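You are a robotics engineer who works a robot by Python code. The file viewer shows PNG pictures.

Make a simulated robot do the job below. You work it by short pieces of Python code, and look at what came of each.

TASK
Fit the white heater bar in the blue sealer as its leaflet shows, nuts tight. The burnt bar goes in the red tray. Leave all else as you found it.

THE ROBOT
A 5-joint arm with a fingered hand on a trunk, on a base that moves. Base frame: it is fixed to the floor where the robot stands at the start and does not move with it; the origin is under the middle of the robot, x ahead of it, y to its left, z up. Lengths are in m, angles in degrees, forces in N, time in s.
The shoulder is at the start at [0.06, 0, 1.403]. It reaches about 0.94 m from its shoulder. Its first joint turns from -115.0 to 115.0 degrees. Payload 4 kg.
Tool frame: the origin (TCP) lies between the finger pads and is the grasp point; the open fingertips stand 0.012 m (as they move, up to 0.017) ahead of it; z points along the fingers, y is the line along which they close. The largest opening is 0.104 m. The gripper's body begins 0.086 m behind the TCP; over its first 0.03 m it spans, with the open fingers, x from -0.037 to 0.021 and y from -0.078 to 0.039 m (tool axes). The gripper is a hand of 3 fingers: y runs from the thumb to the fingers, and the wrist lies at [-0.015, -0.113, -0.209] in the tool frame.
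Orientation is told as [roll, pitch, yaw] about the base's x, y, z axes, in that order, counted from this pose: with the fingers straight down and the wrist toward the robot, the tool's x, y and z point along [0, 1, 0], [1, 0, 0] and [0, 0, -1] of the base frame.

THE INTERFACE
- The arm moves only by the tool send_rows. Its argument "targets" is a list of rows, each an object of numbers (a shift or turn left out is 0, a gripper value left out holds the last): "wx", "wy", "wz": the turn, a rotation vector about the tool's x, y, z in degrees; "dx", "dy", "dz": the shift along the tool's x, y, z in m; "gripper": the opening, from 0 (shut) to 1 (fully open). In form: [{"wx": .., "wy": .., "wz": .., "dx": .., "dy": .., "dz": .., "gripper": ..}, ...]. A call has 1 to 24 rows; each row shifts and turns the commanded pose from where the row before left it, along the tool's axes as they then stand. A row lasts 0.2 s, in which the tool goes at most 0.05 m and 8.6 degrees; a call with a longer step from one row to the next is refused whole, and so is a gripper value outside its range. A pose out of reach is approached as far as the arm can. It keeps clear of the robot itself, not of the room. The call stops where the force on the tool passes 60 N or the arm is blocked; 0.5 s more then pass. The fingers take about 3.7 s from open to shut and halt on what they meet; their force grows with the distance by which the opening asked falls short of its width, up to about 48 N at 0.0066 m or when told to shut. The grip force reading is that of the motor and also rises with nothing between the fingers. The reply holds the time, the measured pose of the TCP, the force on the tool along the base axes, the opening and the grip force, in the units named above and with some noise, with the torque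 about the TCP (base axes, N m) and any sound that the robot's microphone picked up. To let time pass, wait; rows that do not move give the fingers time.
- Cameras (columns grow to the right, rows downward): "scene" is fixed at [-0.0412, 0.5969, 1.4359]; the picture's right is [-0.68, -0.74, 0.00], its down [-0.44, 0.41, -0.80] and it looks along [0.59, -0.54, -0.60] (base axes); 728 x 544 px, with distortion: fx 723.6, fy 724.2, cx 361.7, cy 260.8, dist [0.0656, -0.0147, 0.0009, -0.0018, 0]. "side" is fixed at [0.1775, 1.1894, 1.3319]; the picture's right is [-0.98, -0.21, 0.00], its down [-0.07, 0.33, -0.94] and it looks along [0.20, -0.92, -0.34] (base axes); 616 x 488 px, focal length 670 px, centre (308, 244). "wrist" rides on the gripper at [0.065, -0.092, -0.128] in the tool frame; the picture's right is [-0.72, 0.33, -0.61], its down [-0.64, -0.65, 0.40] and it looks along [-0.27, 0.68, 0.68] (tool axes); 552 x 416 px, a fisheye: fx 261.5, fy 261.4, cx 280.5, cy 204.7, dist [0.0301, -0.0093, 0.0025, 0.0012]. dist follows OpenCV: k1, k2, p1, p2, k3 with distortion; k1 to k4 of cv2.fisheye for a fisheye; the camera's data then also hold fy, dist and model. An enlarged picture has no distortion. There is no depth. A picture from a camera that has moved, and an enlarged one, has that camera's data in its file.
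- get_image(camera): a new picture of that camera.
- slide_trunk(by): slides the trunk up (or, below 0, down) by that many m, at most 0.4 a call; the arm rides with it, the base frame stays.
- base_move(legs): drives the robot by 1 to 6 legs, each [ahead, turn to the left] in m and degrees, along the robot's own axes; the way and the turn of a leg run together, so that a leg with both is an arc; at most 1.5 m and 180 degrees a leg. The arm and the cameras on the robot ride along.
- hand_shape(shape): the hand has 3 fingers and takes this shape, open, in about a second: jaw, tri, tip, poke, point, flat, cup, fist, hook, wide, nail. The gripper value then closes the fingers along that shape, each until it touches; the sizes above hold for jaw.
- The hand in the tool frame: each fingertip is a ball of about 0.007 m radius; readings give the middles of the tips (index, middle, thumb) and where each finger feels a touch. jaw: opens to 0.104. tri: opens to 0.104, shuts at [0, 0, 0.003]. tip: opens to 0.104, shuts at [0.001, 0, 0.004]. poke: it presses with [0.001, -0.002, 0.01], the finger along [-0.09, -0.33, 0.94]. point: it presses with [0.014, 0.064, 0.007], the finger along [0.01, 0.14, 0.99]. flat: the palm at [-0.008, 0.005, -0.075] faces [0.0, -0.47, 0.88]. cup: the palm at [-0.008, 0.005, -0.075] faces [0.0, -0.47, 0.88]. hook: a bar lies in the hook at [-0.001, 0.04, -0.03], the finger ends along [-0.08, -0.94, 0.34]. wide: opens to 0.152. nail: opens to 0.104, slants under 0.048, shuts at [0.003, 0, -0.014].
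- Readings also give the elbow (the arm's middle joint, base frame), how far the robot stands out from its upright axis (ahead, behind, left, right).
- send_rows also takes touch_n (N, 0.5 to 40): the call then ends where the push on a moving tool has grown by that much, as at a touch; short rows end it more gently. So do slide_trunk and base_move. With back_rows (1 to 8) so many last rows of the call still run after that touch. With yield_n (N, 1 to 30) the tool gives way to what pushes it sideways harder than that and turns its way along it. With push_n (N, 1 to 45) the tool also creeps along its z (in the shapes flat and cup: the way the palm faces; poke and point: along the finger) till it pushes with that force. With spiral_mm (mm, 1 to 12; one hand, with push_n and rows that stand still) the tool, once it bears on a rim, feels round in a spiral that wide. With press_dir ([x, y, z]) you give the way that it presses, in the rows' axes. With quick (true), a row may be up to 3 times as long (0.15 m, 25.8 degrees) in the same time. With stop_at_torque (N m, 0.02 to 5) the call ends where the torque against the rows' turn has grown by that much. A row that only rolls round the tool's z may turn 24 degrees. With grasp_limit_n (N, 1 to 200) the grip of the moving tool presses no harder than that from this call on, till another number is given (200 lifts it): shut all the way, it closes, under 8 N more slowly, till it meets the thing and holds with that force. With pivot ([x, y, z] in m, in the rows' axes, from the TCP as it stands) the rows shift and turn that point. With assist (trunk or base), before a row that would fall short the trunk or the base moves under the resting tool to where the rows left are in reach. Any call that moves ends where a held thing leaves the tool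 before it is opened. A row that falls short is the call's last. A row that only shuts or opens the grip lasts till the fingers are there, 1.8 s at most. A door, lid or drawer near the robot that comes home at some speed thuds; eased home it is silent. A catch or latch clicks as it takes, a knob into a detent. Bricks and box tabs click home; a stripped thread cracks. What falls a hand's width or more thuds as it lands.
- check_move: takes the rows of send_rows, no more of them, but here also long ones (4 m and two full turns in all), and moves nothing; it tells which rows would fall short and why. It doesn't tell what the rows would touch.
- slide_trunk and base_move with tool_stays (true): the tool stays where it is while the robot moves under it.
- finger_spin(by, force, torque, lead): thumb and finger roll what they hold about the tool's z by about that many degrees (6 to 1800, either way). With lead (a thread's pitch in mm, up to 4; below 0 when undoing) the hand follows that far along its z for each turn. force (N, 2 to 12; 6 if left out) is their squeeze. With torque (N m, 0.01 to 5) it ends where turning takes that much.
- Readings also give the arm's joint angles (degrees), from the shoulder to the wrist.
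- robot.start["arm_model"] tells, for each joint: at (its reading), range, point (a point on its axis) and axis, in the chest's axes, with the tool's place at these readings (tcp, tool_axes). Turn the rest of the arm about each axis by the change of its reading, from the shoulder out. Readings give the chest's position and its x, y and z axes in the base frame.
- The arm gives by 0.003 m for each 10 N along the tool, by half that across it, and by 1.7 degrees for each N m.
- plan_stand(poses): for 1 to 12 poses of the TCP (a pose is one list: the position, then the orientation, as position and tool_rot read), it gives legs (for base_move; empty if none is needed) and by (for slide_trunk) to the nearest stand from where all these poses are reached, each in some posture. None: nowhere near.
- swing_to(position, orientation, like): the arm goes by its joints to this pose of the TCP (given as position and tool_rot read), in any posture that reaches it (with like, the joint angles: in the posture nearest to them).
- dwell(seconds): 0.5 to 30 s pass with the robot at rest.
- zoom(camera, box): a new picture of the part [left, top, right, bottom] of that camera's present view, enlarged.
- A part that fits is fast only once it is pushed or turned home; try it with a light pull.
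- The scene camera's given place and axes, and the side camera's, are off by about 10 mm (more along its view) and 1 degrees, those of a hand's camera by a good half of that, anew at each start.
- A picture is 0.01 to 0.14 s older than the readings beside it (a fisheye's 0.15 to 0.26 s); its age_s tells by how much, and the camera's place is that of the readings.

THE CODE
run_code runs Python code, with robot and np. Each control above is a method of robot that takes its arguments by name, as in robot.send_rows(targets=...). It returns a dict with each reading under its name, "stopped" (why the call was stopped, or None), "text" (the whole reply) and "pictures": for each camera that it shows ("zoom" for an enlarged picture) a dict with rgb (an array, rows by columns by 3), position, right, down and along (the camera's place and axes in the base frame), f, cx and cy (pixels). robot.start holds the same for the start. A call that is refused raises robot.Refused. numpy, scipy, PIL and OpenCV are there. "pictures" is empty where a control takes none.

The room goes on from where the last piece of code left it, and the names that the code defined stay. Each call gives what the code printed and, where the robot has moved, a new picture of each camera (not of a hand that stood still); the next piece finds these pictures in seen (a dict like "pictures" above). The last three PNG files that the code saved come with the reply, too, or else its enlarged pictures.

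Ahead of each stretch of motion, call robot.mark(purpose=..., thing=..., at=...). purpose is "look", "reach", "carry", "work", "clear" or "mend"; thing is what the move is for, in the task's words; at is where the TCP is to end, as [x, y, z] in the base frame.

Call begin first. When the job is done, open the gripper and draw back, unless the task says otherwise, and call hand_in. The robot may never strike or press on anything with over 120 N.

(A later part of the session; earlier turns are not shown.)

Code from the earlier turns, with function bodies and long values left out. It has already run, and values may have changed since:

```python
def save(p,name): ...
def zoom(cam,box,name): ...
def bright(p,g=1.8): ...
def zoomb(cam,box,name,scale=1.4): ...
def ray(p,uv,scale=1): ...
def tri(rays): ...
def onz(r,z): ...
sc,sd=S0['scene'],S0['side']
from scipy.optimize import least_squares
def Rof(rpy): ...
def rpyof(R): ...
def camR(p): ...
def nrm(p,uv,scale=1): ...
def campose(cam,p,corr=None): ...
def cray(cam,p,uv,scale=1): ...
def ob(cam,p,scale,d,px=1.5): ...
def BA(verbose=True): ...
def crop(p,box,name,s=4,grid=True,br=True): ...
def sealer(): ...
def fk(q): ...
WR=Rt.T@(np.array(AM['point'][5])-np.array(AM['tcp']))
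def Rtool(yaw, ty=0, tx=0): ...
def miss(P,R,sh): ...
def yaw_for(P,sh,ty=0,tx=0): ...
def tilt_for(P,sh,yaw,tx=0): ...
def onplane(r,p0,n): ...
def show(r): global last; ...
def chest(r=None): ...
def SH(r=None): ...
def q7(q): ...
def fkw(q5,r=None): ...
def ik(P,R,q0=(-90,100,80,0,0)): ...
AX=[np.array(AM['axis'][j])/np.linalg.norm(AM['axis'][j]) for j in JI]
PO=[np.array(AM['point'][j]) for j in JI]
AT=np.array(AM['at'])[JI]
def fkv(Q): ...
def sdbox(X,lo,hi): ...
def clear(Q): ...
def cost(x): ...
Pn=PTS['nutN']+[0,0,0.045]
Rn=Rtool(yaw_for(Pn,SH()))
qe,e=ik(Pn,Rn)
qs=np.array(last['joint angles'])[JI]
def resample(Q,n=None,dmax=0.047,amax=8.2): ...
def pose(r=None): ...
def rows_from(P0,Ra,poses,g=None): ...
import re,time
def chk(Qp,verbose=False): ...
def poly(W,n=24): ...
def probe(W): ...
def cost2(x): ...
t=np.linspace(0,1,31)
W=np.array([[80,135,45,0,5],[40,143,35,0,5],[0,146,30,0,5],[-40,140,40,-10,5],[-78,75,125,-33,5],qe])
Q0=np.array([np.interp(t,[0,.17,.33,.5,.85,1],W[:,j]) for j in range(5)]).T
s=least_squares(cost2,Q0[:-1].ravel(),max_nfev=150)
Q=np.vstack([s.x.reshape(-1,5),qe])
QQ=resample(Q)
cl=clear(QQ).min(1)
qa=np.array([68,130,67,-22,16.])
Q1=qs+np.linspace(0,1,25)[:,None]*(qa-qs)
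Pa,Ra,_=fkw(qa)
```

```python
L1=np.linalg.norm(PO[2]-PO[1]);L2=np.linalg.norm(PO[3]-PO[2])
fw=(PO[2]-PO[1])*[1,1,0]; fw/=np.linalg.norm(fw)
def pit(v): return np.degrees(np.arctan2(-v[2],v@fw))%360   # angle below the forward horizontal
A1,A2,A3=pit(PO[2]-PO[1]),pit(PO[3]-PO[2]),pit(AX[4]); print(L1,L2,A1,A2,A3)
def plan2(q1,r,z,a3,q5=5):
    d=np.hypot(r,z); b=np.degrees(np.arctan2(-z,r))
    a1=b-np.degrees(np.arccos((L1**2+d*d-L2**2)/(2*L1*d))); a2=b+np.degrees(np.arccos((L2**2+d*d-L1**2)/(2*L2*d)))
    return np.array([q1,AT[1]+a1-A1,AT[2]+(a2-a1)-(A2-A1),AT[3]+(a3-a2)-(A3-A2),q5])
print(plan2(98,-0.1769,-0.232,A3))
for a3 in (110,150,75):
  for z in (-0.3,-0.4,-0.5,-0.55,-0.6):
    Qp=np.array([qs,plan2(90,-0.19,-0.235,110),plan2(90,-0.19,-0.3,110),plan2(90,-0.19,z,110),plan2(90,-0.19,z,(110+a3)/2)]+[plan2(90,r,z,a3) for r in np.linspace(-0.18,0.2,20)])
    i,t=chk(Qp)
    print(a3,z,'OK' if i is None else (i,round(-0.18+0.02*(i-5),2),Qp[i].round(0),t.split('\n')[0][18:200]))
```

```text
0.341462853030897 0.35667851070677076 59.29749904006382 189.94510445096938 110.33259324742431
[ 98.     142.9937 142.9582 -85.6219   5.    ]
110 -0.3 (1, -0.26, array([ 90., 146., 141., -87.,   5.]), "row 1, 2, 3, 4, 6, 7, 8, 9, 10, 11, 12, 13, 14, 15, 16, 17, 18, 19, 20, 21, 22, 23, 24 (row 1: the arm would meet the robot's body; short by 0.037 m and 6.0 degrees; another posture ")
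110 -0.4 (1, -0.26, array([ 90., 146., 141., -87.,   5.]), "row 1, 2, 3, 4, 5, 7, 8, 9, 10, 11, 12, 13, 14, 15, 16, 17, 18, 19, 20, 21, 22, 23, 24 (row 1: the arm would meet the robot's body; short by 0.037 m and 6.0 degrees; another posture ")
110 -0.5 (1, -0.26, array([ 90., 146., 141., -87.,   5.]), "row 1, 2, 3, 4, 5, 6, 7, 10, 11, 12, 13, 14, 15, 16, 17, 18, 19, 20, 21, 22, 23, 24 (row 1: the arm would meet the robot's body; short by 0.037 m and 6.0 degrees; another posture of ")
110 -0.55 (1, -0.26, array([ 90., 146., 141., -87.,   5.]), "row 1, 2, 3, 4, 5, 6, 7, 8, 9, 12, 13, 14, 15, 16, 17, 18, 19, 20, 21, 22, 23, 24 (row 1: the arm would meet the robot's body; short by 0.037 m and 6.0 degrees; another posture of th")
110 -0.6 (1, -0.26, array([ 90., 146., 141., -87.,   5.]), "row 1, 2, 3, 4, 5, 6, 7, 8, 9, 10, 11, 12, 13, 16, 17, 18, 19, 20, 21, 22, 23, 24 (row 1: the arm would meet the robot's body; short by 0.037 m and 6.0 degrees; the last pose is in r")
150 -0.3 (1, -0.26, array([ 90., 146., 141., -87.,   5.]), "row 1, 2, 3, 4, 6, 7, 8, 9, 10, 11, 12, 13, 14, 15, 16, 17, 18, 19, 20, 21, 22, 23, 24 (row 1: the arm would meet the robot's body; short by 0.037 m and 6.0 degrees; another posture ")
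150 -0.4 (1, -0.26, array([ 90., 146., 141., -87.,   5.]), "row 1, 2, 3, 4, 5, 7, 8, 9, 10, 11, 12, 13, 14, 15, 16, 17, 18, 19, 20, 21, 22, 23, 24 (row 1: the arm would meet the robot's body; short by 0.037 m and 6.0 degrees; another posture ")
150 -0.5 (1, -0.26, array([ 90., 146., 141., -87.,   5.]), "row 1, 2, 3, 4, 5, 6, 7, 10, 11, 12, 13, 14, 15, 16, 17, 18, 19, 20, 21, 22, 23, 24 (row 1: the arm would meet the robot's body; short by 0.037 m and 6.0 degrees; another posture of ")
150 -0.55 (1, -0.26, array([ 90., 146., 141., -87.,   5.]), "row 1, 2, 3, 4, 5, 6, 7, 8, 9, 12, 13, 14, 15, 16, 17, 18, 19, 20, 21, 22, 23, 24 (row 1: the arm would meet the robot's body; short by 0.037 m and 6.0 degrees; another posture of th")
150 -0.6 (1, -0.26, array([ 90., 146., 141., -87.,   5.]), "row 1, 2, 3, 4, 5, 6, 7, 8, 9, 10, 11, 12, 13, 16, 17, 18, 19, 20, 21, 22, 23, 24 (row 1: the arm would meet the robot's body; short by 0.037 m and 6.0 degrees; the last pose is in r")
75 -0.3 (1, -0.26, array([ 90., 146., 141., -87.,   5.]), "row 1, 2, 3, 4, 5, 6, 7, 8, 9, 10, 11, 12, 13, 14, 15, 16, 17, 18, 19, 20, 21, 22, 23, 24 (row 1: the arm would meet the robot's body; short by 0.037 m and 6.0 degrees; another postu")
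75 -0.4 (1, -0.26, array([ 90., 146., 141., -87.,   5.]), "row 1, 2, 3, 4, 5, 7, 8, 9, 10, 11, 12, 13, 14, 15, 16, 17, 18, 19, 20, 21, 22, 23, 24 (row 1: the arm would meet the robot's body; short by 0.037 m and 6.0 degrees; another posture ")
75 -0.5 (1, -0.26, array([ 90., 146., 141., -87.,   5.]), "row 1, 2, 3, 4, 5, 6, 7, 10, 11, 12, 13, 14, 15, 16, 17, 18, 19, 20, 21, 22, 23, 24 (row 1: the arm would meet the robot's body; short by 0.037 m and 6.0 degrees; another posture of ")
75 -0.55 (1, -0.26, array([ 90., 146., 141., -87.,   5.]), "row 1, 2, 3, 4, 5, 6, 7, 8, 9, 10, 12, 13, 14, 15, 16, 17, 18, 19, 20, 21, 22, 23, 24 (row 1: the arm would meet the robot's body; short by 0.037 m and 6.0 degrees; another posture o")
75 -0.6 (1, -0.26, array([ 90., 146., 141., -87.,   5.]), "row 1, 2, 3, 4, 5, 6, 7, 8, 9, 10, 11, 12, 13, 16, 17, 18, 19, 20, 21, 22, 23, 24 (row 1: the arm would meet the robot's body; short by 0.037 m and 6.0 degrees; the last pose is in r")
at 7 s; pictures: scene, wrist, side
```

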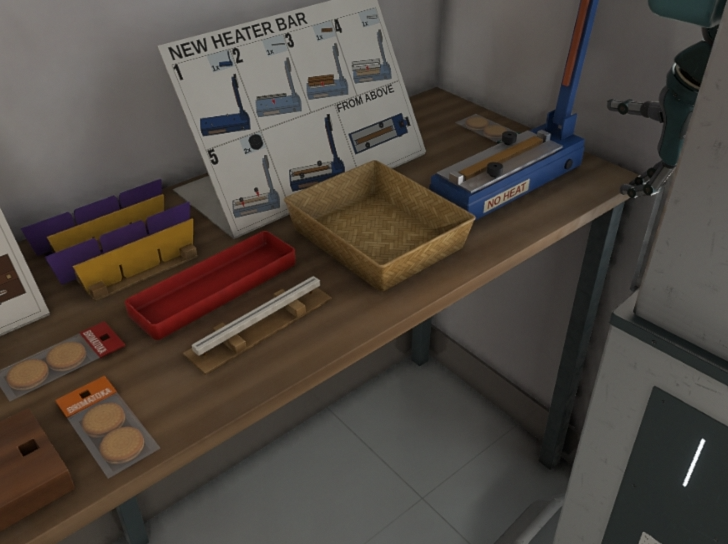

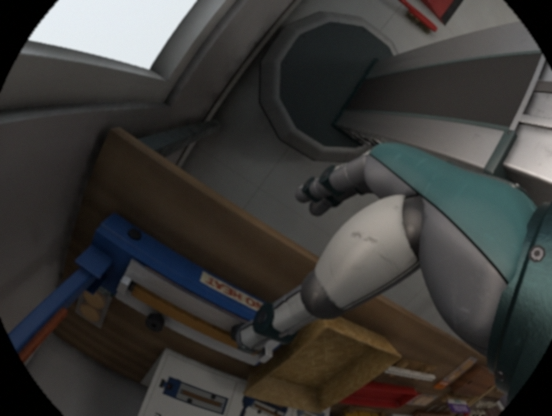

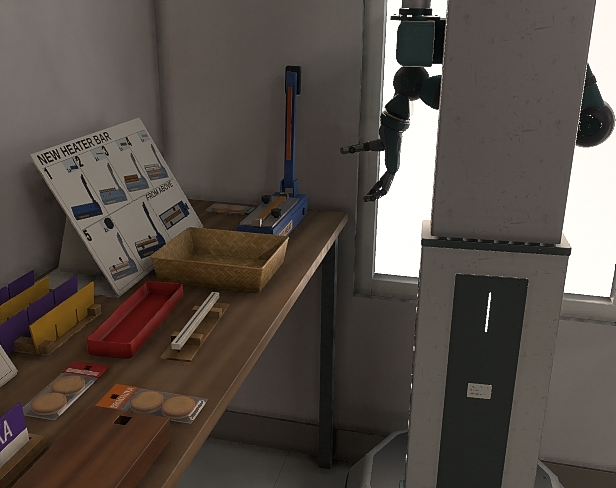

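```python
def probe2(Qp,tag=''):
    i,t=chk(Qp); print(tag,'OK' if i is None else (i,Qp[i].round(1),t.split('\n')[0][18:330]))
for st in (0.3,1,2):
    probe2(qs+np.arange(25)[:,None]*np.array([0,-st,0,0,0]),'q2-%g'%st)
probe2(qs+np.arange(13)[:,None]*np.array([0,0.5,0,0,0]),'q2+')
probe2(qs+np.arange(25)[:,None]*np.array([0,-0.04,-5,3.5,0]),'q3')
probe2(poly([qs,[90,142,50,-20,5],[0,142,40,-15,5]]),'round')
probe2(poly([qs,[90,142,50,-20,5],[45,142,45,-15,5],[45,125,60,-15,5]]),'up45')
probe2(poly([qs,[90,142,50,-20,5],[0,142,45,-15,5],[0,125,60,-15,5]]),'up0')
print(robot.plan_stand(poses=[Pn.tolist()+rpyof(Rn).tolist()])['text'])
z=zoomb('side',[340,0,616,220],'z1.png',1.6)
```

```text
q2-0.3 OK
q2-1 (5, array([ 98. , 138. , 142.9, -85.6,   4.6]), "row 5, 6, 7, 8, 9, 10, 11, 12, 13, 14, 15, 16, 17, 18, 19, 20, 21, 22, 23, 24 (row 5: the arm would meet the robot's body; short by 0.009 m and 1.0 degrees; another posture of the arm reaches the last pose; with assist the robot looks for a place from which the rows are in reach)")
q2-2 (3, array([ 98. , 137. , 142.9, -85.6,   4.6]), "row 3, 4, 5, 6, 7, 8, 9, 10, 11, 12, 13, 14, 15, 16, 17, 18, 19, 20, 21, 22, 23, 24 (row 3: the arm would meet the robot's body; short by 0.019 m and 2.0 degrees; another posture of the arm reaches the last pose; with assist the robot looks for a place from which the rows are in reach)")
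q2+ (2, array([ 98. , 144. , 142.9, -85.6,   4.6]), "row 2, 3, 4, 5, 6, 7, 8, 9, 10, 11, 12 (row 2: the arm would meet the robot's body; short by 0.005 m and 1.0 degrees; no clear posture reaches the last pose from here; with assist the robot looks for a place from which the rows are in reach)")
q3 OK
round (15, array([ 65.5, 142. ,  47.3, -18.6,   5. ]), "row 15, 16, 17, 18, 19, 20, 21, 22, 23 (row 15: the arm would meet the robot's body; short by 0.014 m and 5.0 degrees; another posture of the arm reaches the last pose; with assist the robot looks for a place from which the rows are in reach)")
up45 (17, array([ 64.3, 142. ,  47.1, -17.1,   5. ]), "row 17, 18, 19, 20, 21, 22, 23 (row 17: the arm would meet the robot's body; short by 0.017 m and 6.0 degrees; the last pose is in reach with the trunk moved by -0.05 m; with assist the robot looks for a place from which the rows are in reach)")
up0 (13, array([ 63. , 142. ,  48.5, -18.5,   5. ]), "row 13, 14, 15, 16, 17, 18, 19, 20, 21, 22 (row 13: the arm would meet the robot's body; short by 0.019 m and 8.0 degrees; another posture of the arm reaches the last pose; with assist the robot looks for a place from which the rows are in reach)")
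legs: []
by: 0.0
at 7 s; pictures: scene, wrist, side, z1.png
```

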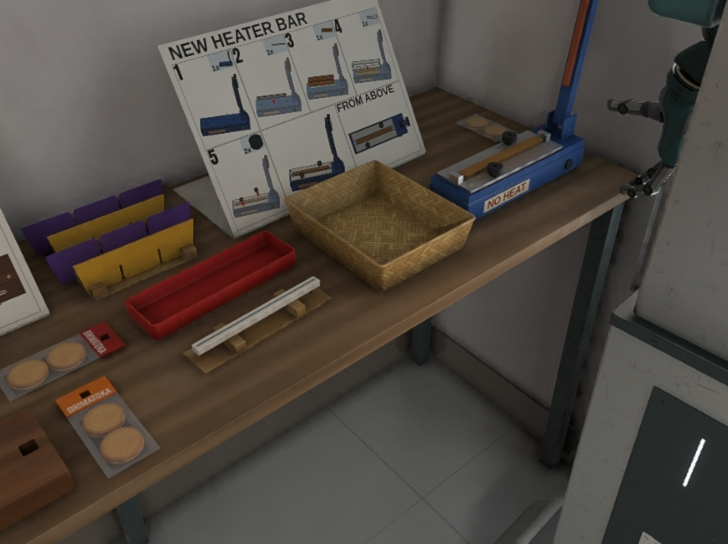

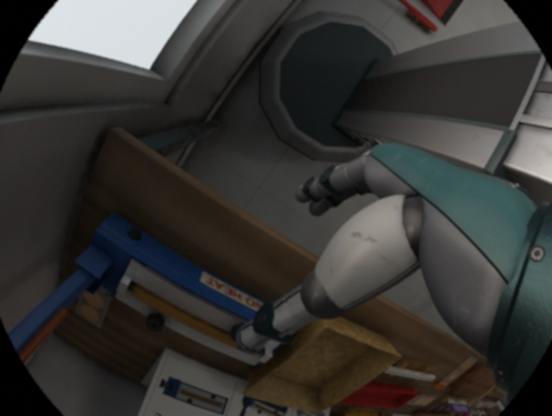

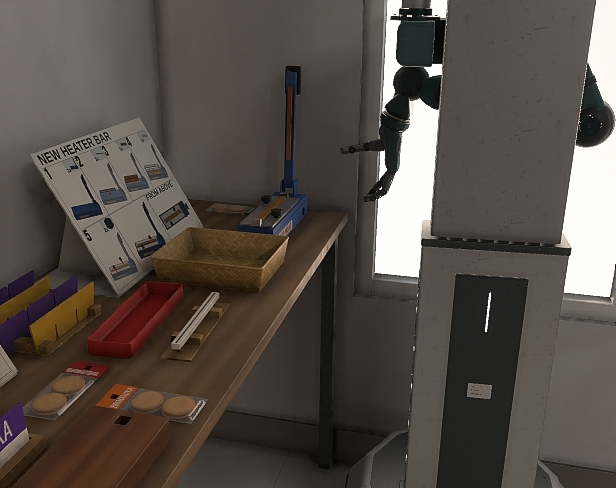

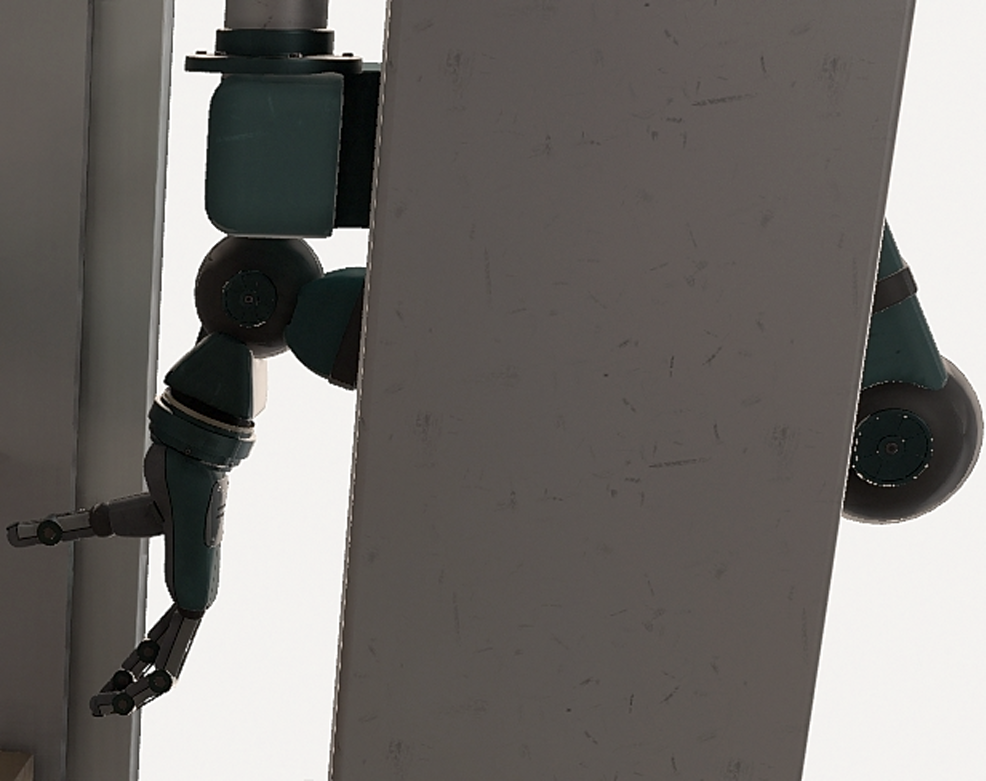

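```python
def pre(q1=90,q2=142,q3=45,q4=-15,n=8):
    return [qs+(np.array([q1,q2,q3,q4,5])-qs)*u for u in np.linspace(0,1,n+1)]
for q2 in (140,144,147,150,153):
  for q3,q4 in ((45,-15),(25,-10)):
    Qp=pre(90,142,q3,q4)+[[82,142,q3,q4,5],[76,(142+q2)/2,q3,q4,5]]+[[a,q2,q3,q4,5] for a in np.linspace(70,-34,14)]
    i,t=chk(np.array(Qp)); print(q2,q3,'OK' if i is None else (i,np.round(Qp[i],1),re.search(r'\(row.*?degrees',t).group(0)))
```

```text
140 45 (13, array([ 54., 140.,  45., -15.,   5.]), "(row 13: the arm would meet the robot's body; short by 0.025 m and 7.0 degrees")
140 25 (13, array([ 54., 140.,  25., -10.,   5.]), "(row 13: the arm would meet the robot's body; short by 0.04 m and 6.0 degrees")
144 45 (11, array([ 70., 144.,  45., -15.,   5.]), "(row 11: the arm would meet the robot's body; short by 0.024 m and 6.0 degrees")
144 25 (11, array([ 70., 144.,  25., -10.,   5.]), "(row 11: the arm would meet the robot's body; short by 0.027 m and 4.0 degrees")
147 45 (10, array([ 76. , 144.5,  45. , -15. ,   5. ]), "(row 10: the arm would meet the robot's body; short by 0.019 m and 3.0 degrees")
147 25 (10, array([ 76. , 144.5,  25. , -10. ,   5. ]), "(row 10: the arm would meet the robot's body; short by 0.016 m and 2.0 degrees")
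150 45 (10, array([ 76., 146.,  45., -15.,   5.]), "(row 10: the arm would meet the robot's body; short by 0.039 m and 5.0 degrees")
150 25 (10, array([ 76., 146.,  25., -10.,   5.]), "(row 10: the arm would meet the robot's body; short by 0.032 m and 3.0 degrees")
153 45 (10, array([ 76. , 147.5,  45. , -15. ,   5. ]), "(row 10: the arm would meet the robot's body; short by 0.06 m and 5.0 degrees")
153 25 (10, array([ 76. , 147.5,  25. , -10. ,   5. ]), "(row 10: the arm would meet the robot's body; short by 0.047 m and 4.0 degrees")
at 7 s; pictures: scene, wrist, side
```

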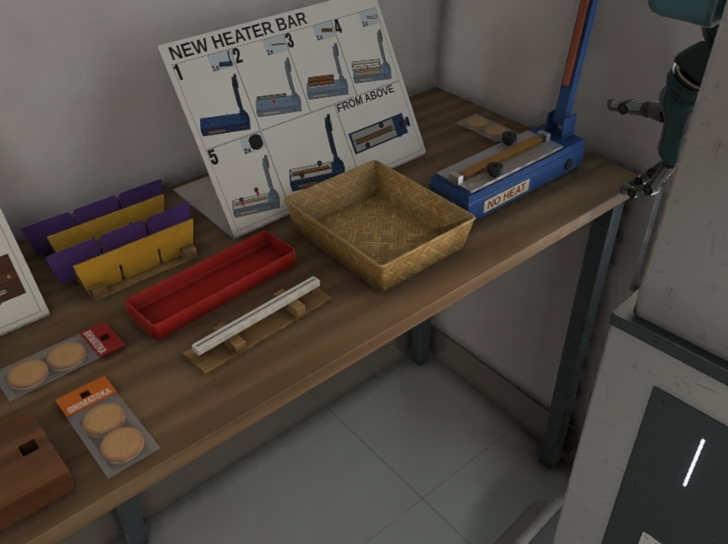

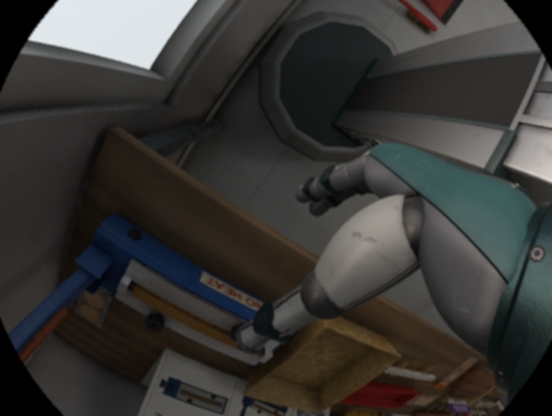

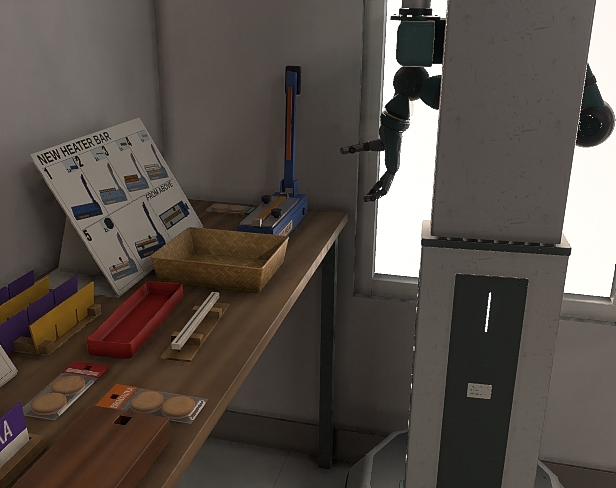

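```python
base=pre(90,142,45,-15)+[[80,141.5,45,-15,5],[70,140.5,45,-15,5]]
path=list(base); band={}
for q1 in (62,54,46,38,30,20,10,0):
    c=path[-1][1]; ok=[]
    for q2 in np.round(c)+np.array([3,1,-1,-3,-5,-8,-12]):
        i,t=chk(np.array(path+[[q1,q2,45,-15,5]]))
        if i is None: ok.append(float(q2))
    print(q1,ok); band[q1]=ok
    if not ok: break
    path.append([q1,ok[min(1,len(ok)-1)],45,-15,5])
```

```text
62 [139.0, 137.0]
54 [138.0, 136.0, 134.0]
46 []
at 7 s; pictures: scene, wrist, side
```

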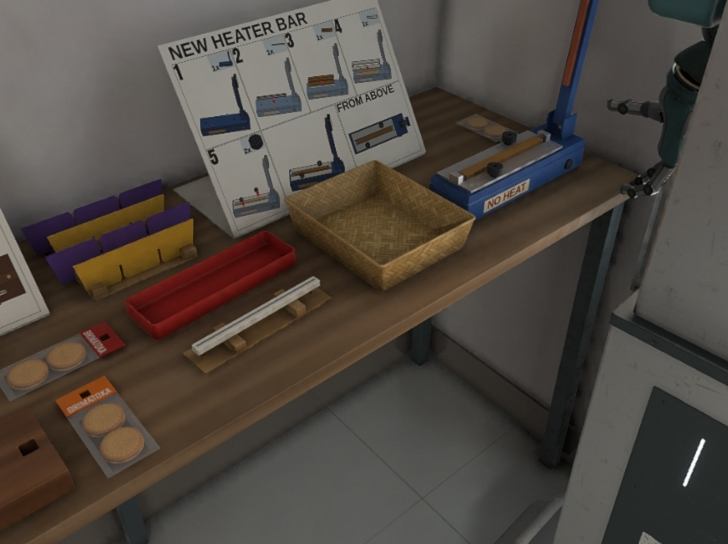

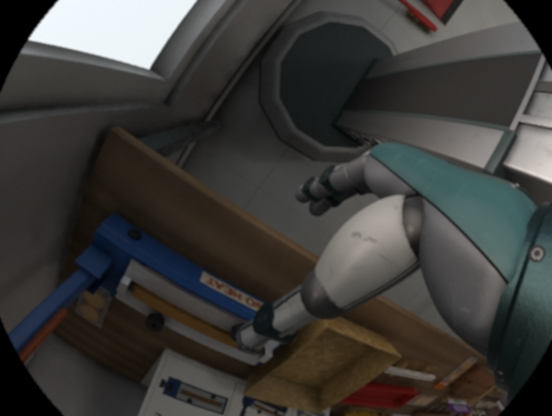

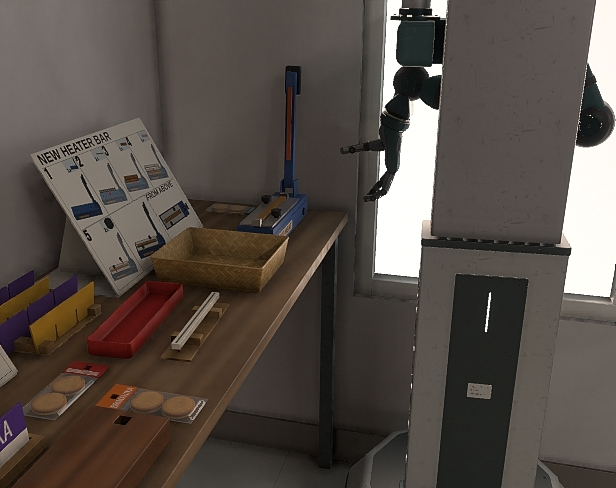

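```python
c1=crop(sd,(440,0,616,150),'z1.png',6)
c2=crop(sc,(600,0,728,300),'z2.png',3)
print(tri([cray('scene',sc,(696,117)),cray('side',sd,(515.5,54))]),tri([cray('scene',sc,(690,137)),cray('side',sd,(515,63))]))
c,Rc=chest()
for uv in [(207,150),(343,150),(375,150),(270,72),(270,235),(278,10),(905,100)]:
    print(uv,[ (Rc.T@(onplane(cray('side',z,uv,1.6),c+Rc@[x,0,0],Rc[:,0])-c)).round(3) for x in (-0.1,0.06)])
z3=zoomb('scene',[600,0,728,110],'z3.png',1.2)
```

```text
(array([0.1074, 0.2062, 1.2641]), np.float64(0.0004275118499772253)) (array([0.1068, 0.2078, 1.2523]), np.float64(0.0002704387961171444))
(207, 150) [array([-0.1  ,  0.203, -0.142]), array([ 0.06,  0.21, -0.15])]
(343, 150) [array([-0.1  ,  0.136, -0.14 ]), array([ 0.06 ,  0.135, -0.149])]
(375, 150) [array([-0.1 ,  0.12, -0.14]), array([ 0.06 ,  0.117, -0.149])]
(270, 72) [array([-0.1  ,  0.174, -0.104]), array([ 0.06 ,  0.178, -0.108])]
(270, 235) [array([-0.1  ,  0.169, -0.182]), array([ 0.06 ,  0.172, -0.196])]
(278, 10) [array([-0.1  ,  0.172, -0.075]), array([ 0.06 ,  0.175, -0.075])]
(905, 100) [array([-0.1  , -0.126, -0.113]), array([ 0.06 , -0.161, -0.118])]
at 7 s; pictures: z1.png, z2.png, z3.png
```

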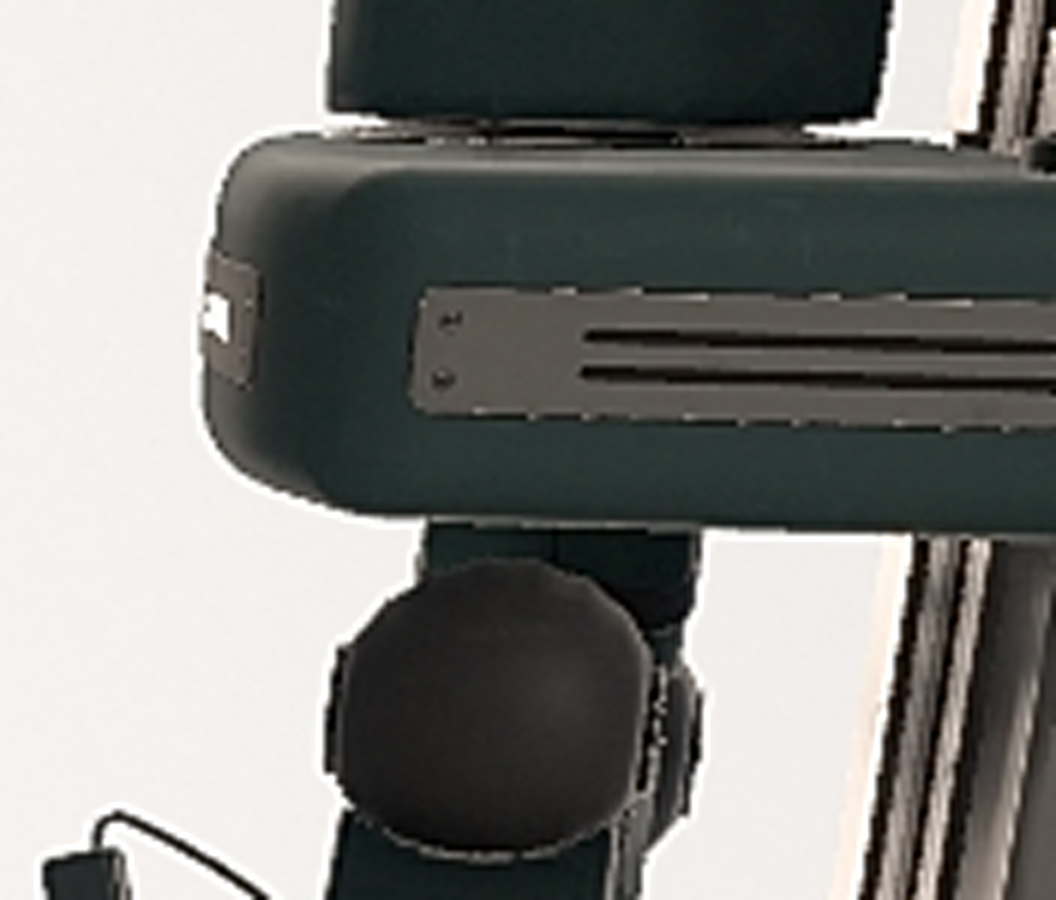

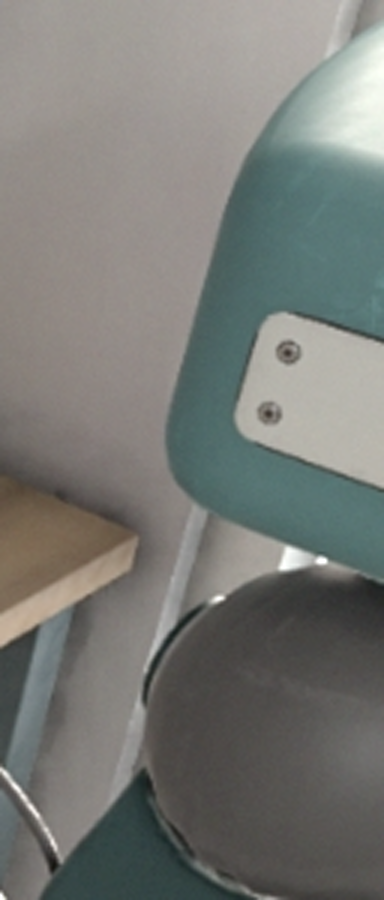

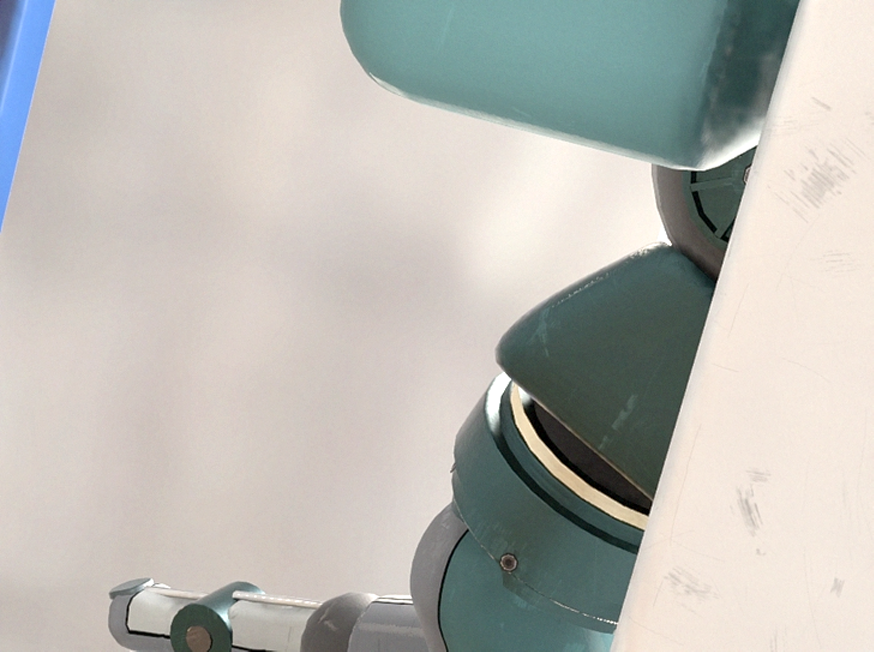

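```python
robot.mark(purpose='mend',thing='room for the folded arm to swing round to the blue sealer',at=[0.376,-0.10,0.963])
r=show(robot.base_move(legs=[[-0.185,0]]))
qa=np.array([85,100,138,-80,5.]); Q1=qs+np.linspace(0,1,25)[:,None]*(qa-qs); print(clear(Q1[2:]).min((0,1)))
Pa,Ra,_=fkw(qa); print(Pa)
robot.mark(purpose='reach',thing='near nut of the blue sealer',at=[0.558,-0.226,0.925])
try:
    r=show(robot.swing_to(position=Pa.tolist(),orientation=rpyof(Ra).tolist(),like=q7(qa).tolist()))
except robot.Refused as e: print('refused',e)
```

```text
time_s: 8.6 | position: [0.3736, -0.0993, 0.9626] | tool_rot: [-3.0, 57.2, 167.8] | contact_force: [-0.5, -0.8, 0.0] | torque: [0.04, 0.0, -0.01] | opening: 0.1035 | grasp_force: 0.0 | shape: jaw | fingertips: [[0.0061, 0.0582, 0.0034], [-0.0109, 0.0593, 0.0044], [0.0005, -0.0592, 0.0015]] | joint angles: [98.0, 143.0, 0.0, 142.9, 0.0, -85.6, 4.6] | robot x, y, heading: [0.0856, 0.0071, -87.3] | chest position: [0.0846, 0.0047, 1.4032]
[0.3097 0.1545 0.2041 0.381  0.3469 0.0401]
[-0.0131 -0.0866  0.8569]
refused it found no way there; nothing moved
at 9 s; pictures: scene, wrist, side
```

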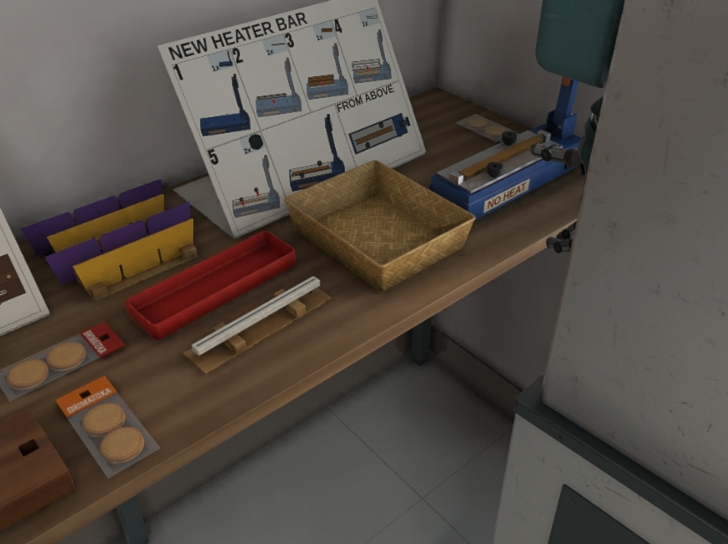

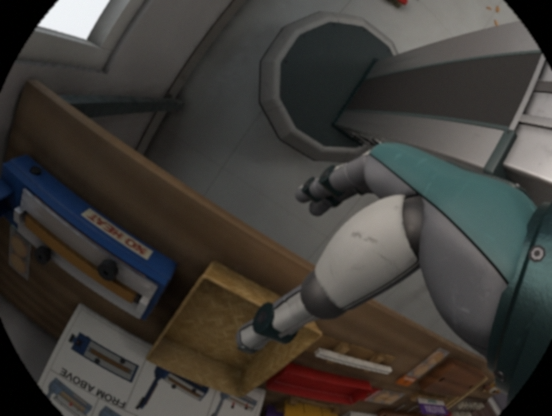

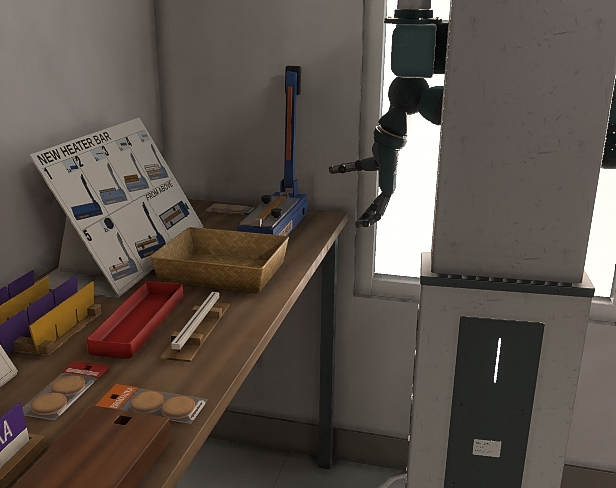

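```python
S3=dict(seen); r3=last
def pr(Qp,tag):
    Qp=np.array(Qp,float); i,t=chk(Qp); print(tag,'OK' if i is None else (i,np.round(Qp[i],1),re.search(r'\(row.*?degrees',t).group(0)[-30:]))
    return i
for st in (0.4,0.5,0.7):
    pr(qs+np.arange(25)[:,None]*np.array([0,-st,0,0,0]),'q2-%g'%st)
for n in (16,20):
    A=list(qs+np.arange(n+1)[:,None]*np.array([0,-0.4,0,0,0])); A+=[A[-1]+k*np.array([0,-4,0,0,0]) for k in range(1,5)]; pr(A,'then fast %d'%n)
base=pre(90,142,45,-15)+[[80,141.5,45,-15,5],[70,140,45,-15,5],[62,139,45,-15,5]]
for q2 in (138,137,136,135):
    pr(base+[[a,b,45,-15,5] for a,b in zip(np.linspace(58,34,13),np.interp(np.linspace(58,34,13),[34,46,62],[q2-2,q2,139]))],'fine %g'%q2)
for q1 in (58,54,50):
    pr(base+[[q1,137,45,-15,5]]+[[q1,137-2*k,45,-15,5] for k in range(1,12)],'up %g'%q1)
for q1 in (101,104):
    pr([qs]+[[98+(q1-98)*min(k/3,1),143-1.5*k,140,-85,5] for k in range(1,15)],'back %g'%q1)
```

```text
q2-0.4 (11, array([ 98. , 138.6, 142.9, -85.6,   4.6]), 'ort by 0.004 m and 0.0 degrees')
q2-0.5 (9, array([ 98. , 138.5, 142.9, -85.6,   4.6]), 'ort by 0.005 m and 1.0 degrees')
q2-0.7 (6, array([ 98. , 138.8, 142.9, -85.6,   4.6]), 'ort by 0.003 m and 0.0 degrees')
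then fast 16 (11, array([ 98. , 138.6, 142.9, -85.6,   4.6]), 'ort by 0.004 m and 0.0 degrees')
then fast 20 (11, array([ 98. , 138.6, 142.9, -85.6,   4.6]), 'ort by 0.004 m and 0.0 degrees')
fine 138 (14, array([ 54. , 138.5,  45. , -15. ,   5. ]), 'ort by 0.011 m and 3.0 degrees')
fine 137 (14, array([ 54., 138.,  45., -15.,   5.]), 'ort by 0.005 m and 1.0 degrees')
fine 136 (15, array([ 52. , 137.1,  45. , -15. ,   5. ]), 'ort by 0.004 m and 1.0 degrees')
fine 135 (17, array([ 48. , 135.5,  45. , -15. ,   5. ]), 'ort by 0.007 m and 1.0 degrees')
up 58 (14, array([ 58., 133.,  45., -15.,   5.]), 'ort by 0.029 m and 2.0 degrees')
up 54 (15, array([ 54., 131.,  45., -15.,   5.]), 'ort by 0.021 m and 1.0 degrees')
up 50 (12, array([ 50., 137.,  45., -15.,   5.]), 'ort by 0.017 m and 4.0 degrees')
back 101 (3, array([101. , 138.5, 140. , -85. ,   5. ]), 'ort by 0.006 m and 1.0 degrees')
back 104 (3, array([104. , 138.5, 140. , -85. ,   5. ]), 'ort by 0.003 m and 0.0 degrees')
at 9 s; pictures: scene, wrist, side
```

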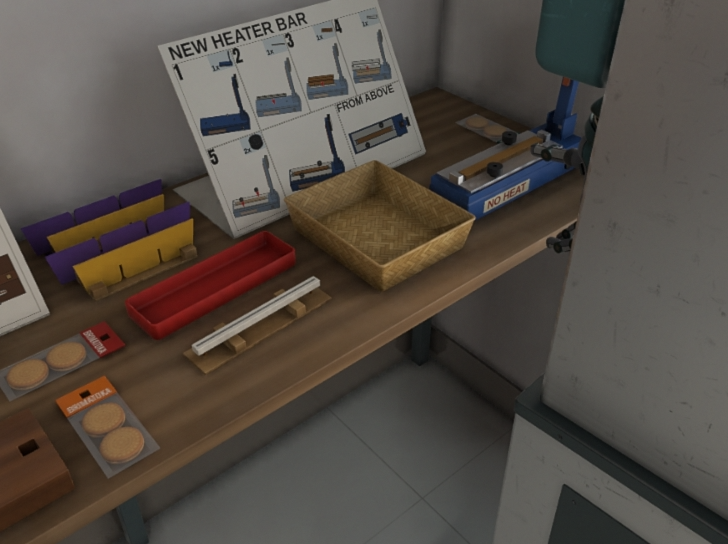

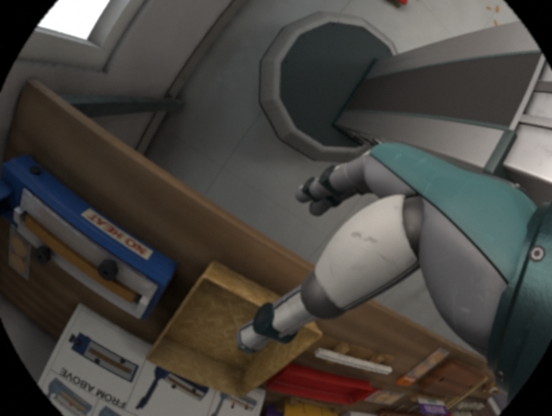

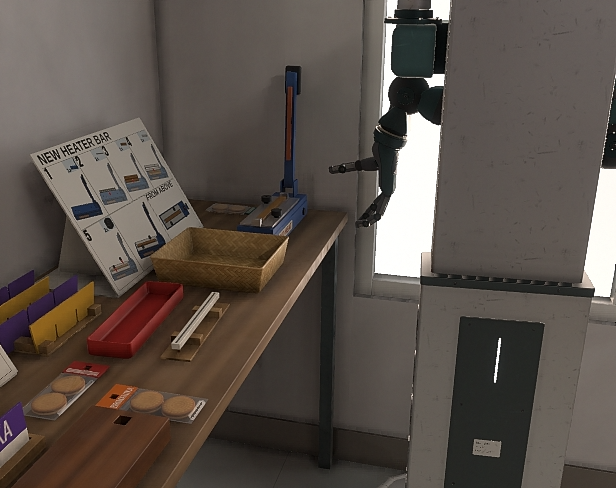

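```python
base=pre(90,142,45,-15,6)+[[75,140.5,45,-15,5],[64,138.7,45,-15,5],[58,137,45,-15,5],[54,135,45,-15,5]]
pr(base,'base')
path=list(base)
for q1 in (51,48,45,42,38,34,28,20):
    c=path[-1][1]; ok=[]
    for q2 in np.round(c)+np.array([1,0,-1,-2,-3,-4,-6,-9]):
        i,t=chk(np.array(path+[[q1,q2,45,-15,5]]))
        if i is None: ok.append(float(q2))
    print(q1,ok)
    if not ok:
        for q2 in c+np.array([0,-2,-4,-6]): chk(np.array(path+[[q1,q2,45,-15,5]]),True)
        break
    path.append([q1,float(np.mean(ok)),45,-15,5])
```

```text
base OK
51 [136.0, 135.0, 134.0, 133.0, 132.0, 131.0, 129.0]
48 []
would fall short: row 12 (row 12: the arm would meet the robot's body; short by 0.01 m and 2.0 degrees; the last pose is in reach with the trunk moved by -0.1 m; with assist the robot looks for a place from which the rows are in reach)
would fall short: row 12 (row 12: the arm would meet the robot's body; short by 0.022 m and 2.0 degrees; the last pose is in reach with the trunk moved by -0.05 m; with assist the robot looks for a place from which the rows are in reach)
would fall short: row 12 (row 12: the arm would meet the robot's body; short by 0.042 m and 3.0 degrees; the last pose is in reach with the trunk moved by -0.05 m; with assist the robot looks for a place from which the rows are in reach)
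would fall short: row 12 (row 12: the arm would meet the robot's body; short by 0.064 m and 4.0 degrees; the last pose is in reach with the trunk moved by -0.05 m; with assist the robot looks for a place from which the rows are in reach)
at 9 s; pictures: scene, wrist, side
```

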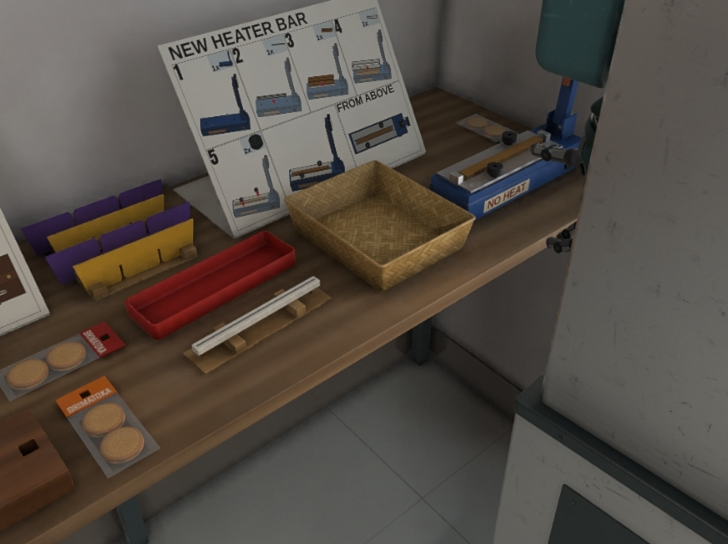

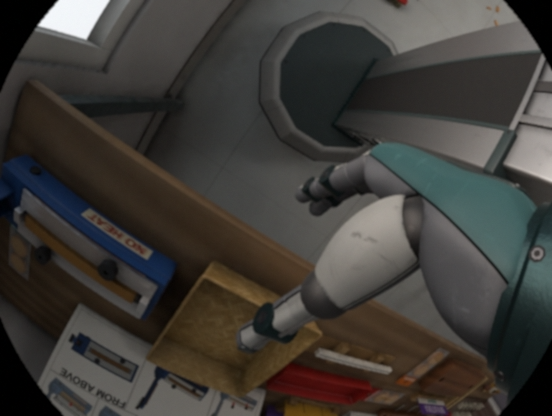

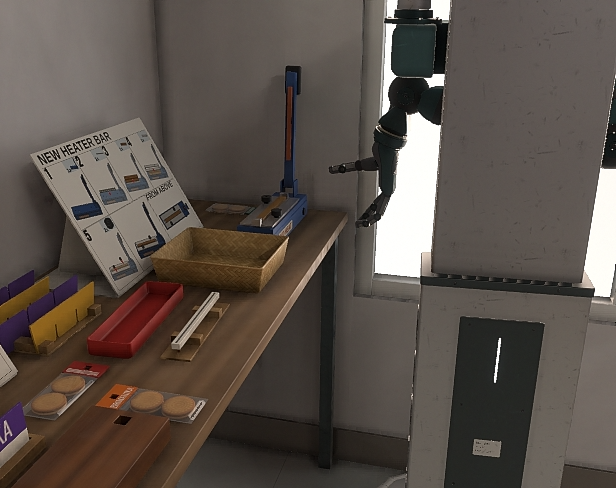

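```python
def seq(v): return [[98,a,142.9,-85.6,4.6] for a in v]
for n in (2,4,6,10,14):
    v=[143,139.6]+[139.6-0.3*k for k in range(1,n+1)]; v+=[v[-1]-3*k for k in range(1,9)]
    pr(seq(v),'slow %d'%n)
pr(seq([143]+[143+0.3*k for k in range(1,25)]),'slow down')
pr(seq([143,139.6]+[139.6-0.3*k for k in range(1,24)]),'slow long')
pr(seq([143,139.6]+[139.6-0.35*k for k in range(1,24)]),'slow .35')
b2=base+[[51.5,132,45,-15,5],[51,129,45,-15,5]]
for q in ([51,128],[51,127],[50,127],[50,125],[52,127],[53,127],[54,129],[49,129],[49,125],[55,122]):
    pr(b2+[[q[0],q[1],45,-15,5]],q)
```

```text
slow 2 (4, array([ 98. , 136. , 142.9, -85.6,   4.6]), 'ort by 0.027 m and 3.0 degrees')
slow 4 (6, array([ 98. , 135.4, 142.9, -85.6,   4.6]), 'ort by 0.028 m and 3.0 degrees')
slow 6 (8, array([ 98. , 134.8, 142.9, -85.6,   4.6]), 'ort by 0.027 m and 3.0 degrees')
slow 10 (12, array([ 98. , 133.6, 142.9, -85.6,   4.6]), 'ort by 0.028 m and 3.0 degrees')
slow 14 (16, array([ 98. , 132.4, 142.9, -85.6,   4.6]), 'ort by 0.028 m and 3.0 degrees')
slow down OK
slow long OK
slow .35 (4, array([ 98. , 138.5, 142.9, -85.6,   4.6]), 'ort by 0.003 m and 0.0 degrees')
[51, 128] OK
[51, 127] (13, array([ 51., 127.,  45., -15.,   5.]), 'ort by 0.017 m and 1.0 degrees')
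[50, 127] OK
[50, 125] (13, array([ 50., 125.,  45., -15.,   5.]), 'ort by 0.042 m and 3.0 degrees')
[52, 127] (13, array([ 52., 127.,  45., -15.,   5.]), 'ort by 0.025 m and 2.0 degrees')
[53, 127] (13, array([ 53., 127.,  45., -15.,   5.]), 'ort by 0.029 m and 2.0 degrees')
[54, 129] (13, array([ 54., 129.,  45., -15.,   5.]), 'ort by 0.016 m and 2.0 degrees')
[49, 129] (13, array([ 49., 129.,  45., -15.,   5.]), 'ort by 0.005 m and 1.0 degrees')
[49, 125] (13, array([ 49., 125.,  45., -15.,   5.]), 'ort by 0.028 m and 2.0 degrees')
[55, 122] (13, array([ 55., 122.,  45., -15.,   5.]), 'ort by 0.109 m and 7.0 degrees')
at 9 s; pictures: scene, wrist, side
```

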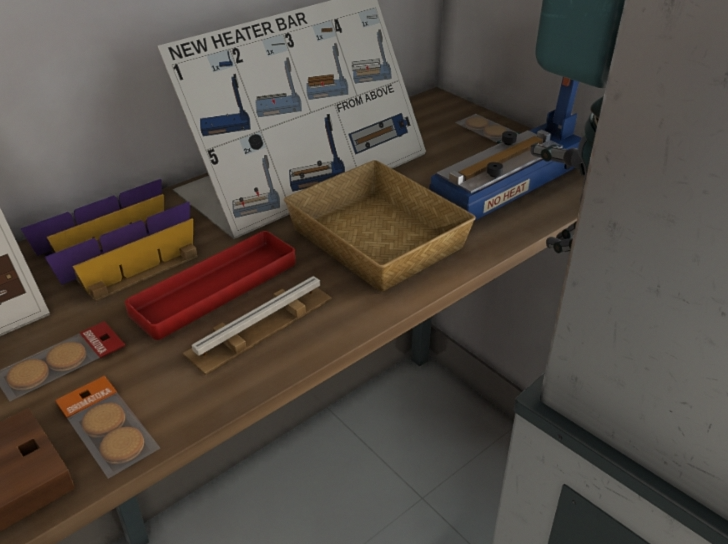

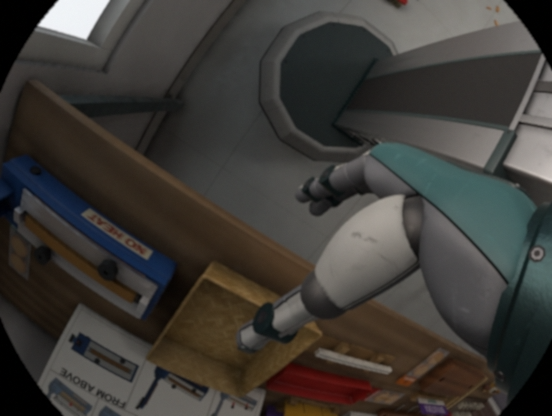

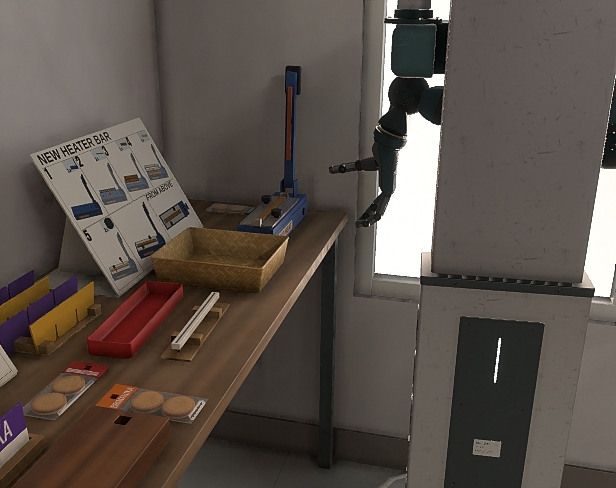

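```python
b3=b2+[[50.3,128,45,-15,5],[50,127,45,-15,5]]
pr(b3,'b3'); print(len(b3))
for q2 in (127.6,126.5,126,125.5):
    ok=[round(float(a),2) for a in np.arange(48.4,51.3,0.2) if chk(np.array(b3+[[a,q2,45,-15,5]]))[0] is None]
    print(q2,ok)
pr([qs]+[[a,140.7-(a-98)*0.1,140,-85,5] for a in np.arange(100,112.1,2)],'back')
for q2 in (138,137,136,134): pr([qs]+[[a,140.7-(a-98)*0.1,140,-85,5] for a in np.arange(100,111.1,2)]+[[111.5,q2,140,-85,5]],'back %g'%q2)
```

```text
b3 OK
15
127.6 [49.8, 50.0, 50.2, 50.4, 50.6, 50.8]
126.5 [49.8, 50.0, 50.2]
126 [49.8]
125.5 []
back OK
back 138 OK
back 137 (7, array([111.5, 137. , 140. , -85. ,   5. ]), 'ort by 0.005 m and 1.0 degrees')
back 136 (7, array([111.5, 136. , 140. , -85. ,   5. ]), 'ort by 0.016 m and 2.0 degrees')
back 134 (7, array([111.5, 134. , 140. , -85. ,   5. ]), 'ort by 0.035 m and 4.0 degrees')
at 9 s; pictures: scene, wrist, side
```

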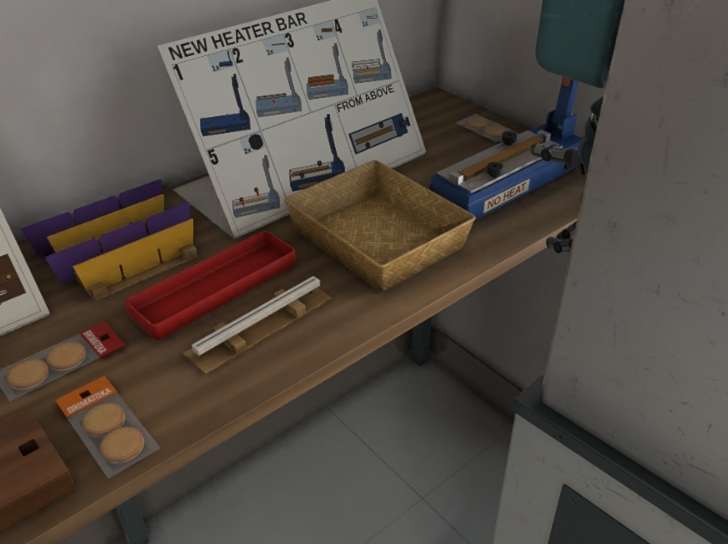

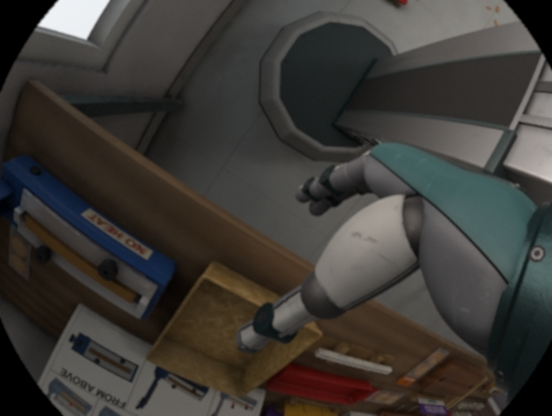

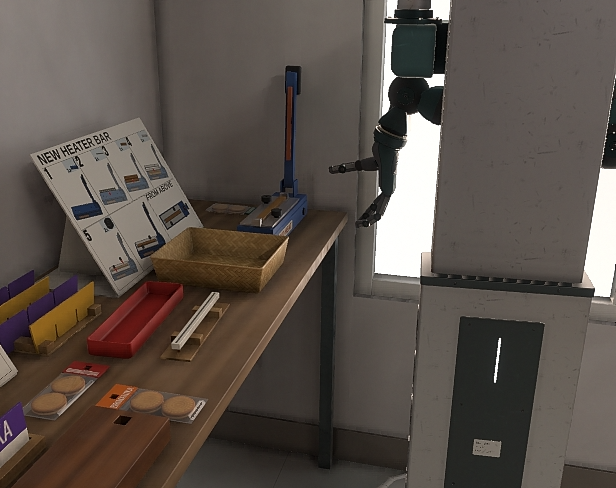

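```python
b0=pre(90,142,45,-15,5)
def hint(q1,q2):
    i,t=chk(np.array(b0+[[q1,q2,40,-15,5]],float))
    return 'o' if i is None else '.' if 'another posture' in t else '#'
t0=time.time()
q1s=[110,98,85,70,60,55,52,50,48,45,40,35,30,20,10,0]
print('    ',' '.join('%3d'%a for a in q1s))
for q2 in (150,145,140,136,132,128,124,121,118,114,110,105):
    print(q2,' ',' '.join('%3s'%hint(a,q2) for a in q1s),flush=True)
    if time.time()-t0>100: break
print(time.time()-t0)
```

```text
110  98  85  70  60  55  52  50  48  45  40  35  30  20  10   0
150     #   #   #   #   #   #   #   #   #   #   #   #   #   #   #   #
145     #   #   #   #   #   #   #   #   #   #   #   #   #   #   #   #
140     o   o   o   o   #   #   #   #   #   #   #   #   .   .   #   #
136     #   #   #   #   .   o   o   o   #   #   .   .   #   #   #   #
132     #   #   #   #   #   #   .   .   #   #   .   #   #   #   #   #
128     #   .   .   #   #   #   #   .   #   #   #   #   #   .   .   .
124     .   .   .   .   .   #   #   #   #   #   #   .   .   .   .   .
121     .   .   .   .   .   .   .   .   #   #   .   .   .   .   .   .
118     .   .   .   .   .   .   .   .   .   .   .   .   .   .   .   .
114     .   .   .   .   .   .   .   .   .   .   .   .   .   .   .   .
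110     .   .   .   .   .   .   .   .   .   .   .   .   .   .   .   .
105     .   .   .   .   .   .   .   .   .   .   .   .   .   .   .   .
96.32962608337402
at 9 s; pictures: scene, wrist, side
```

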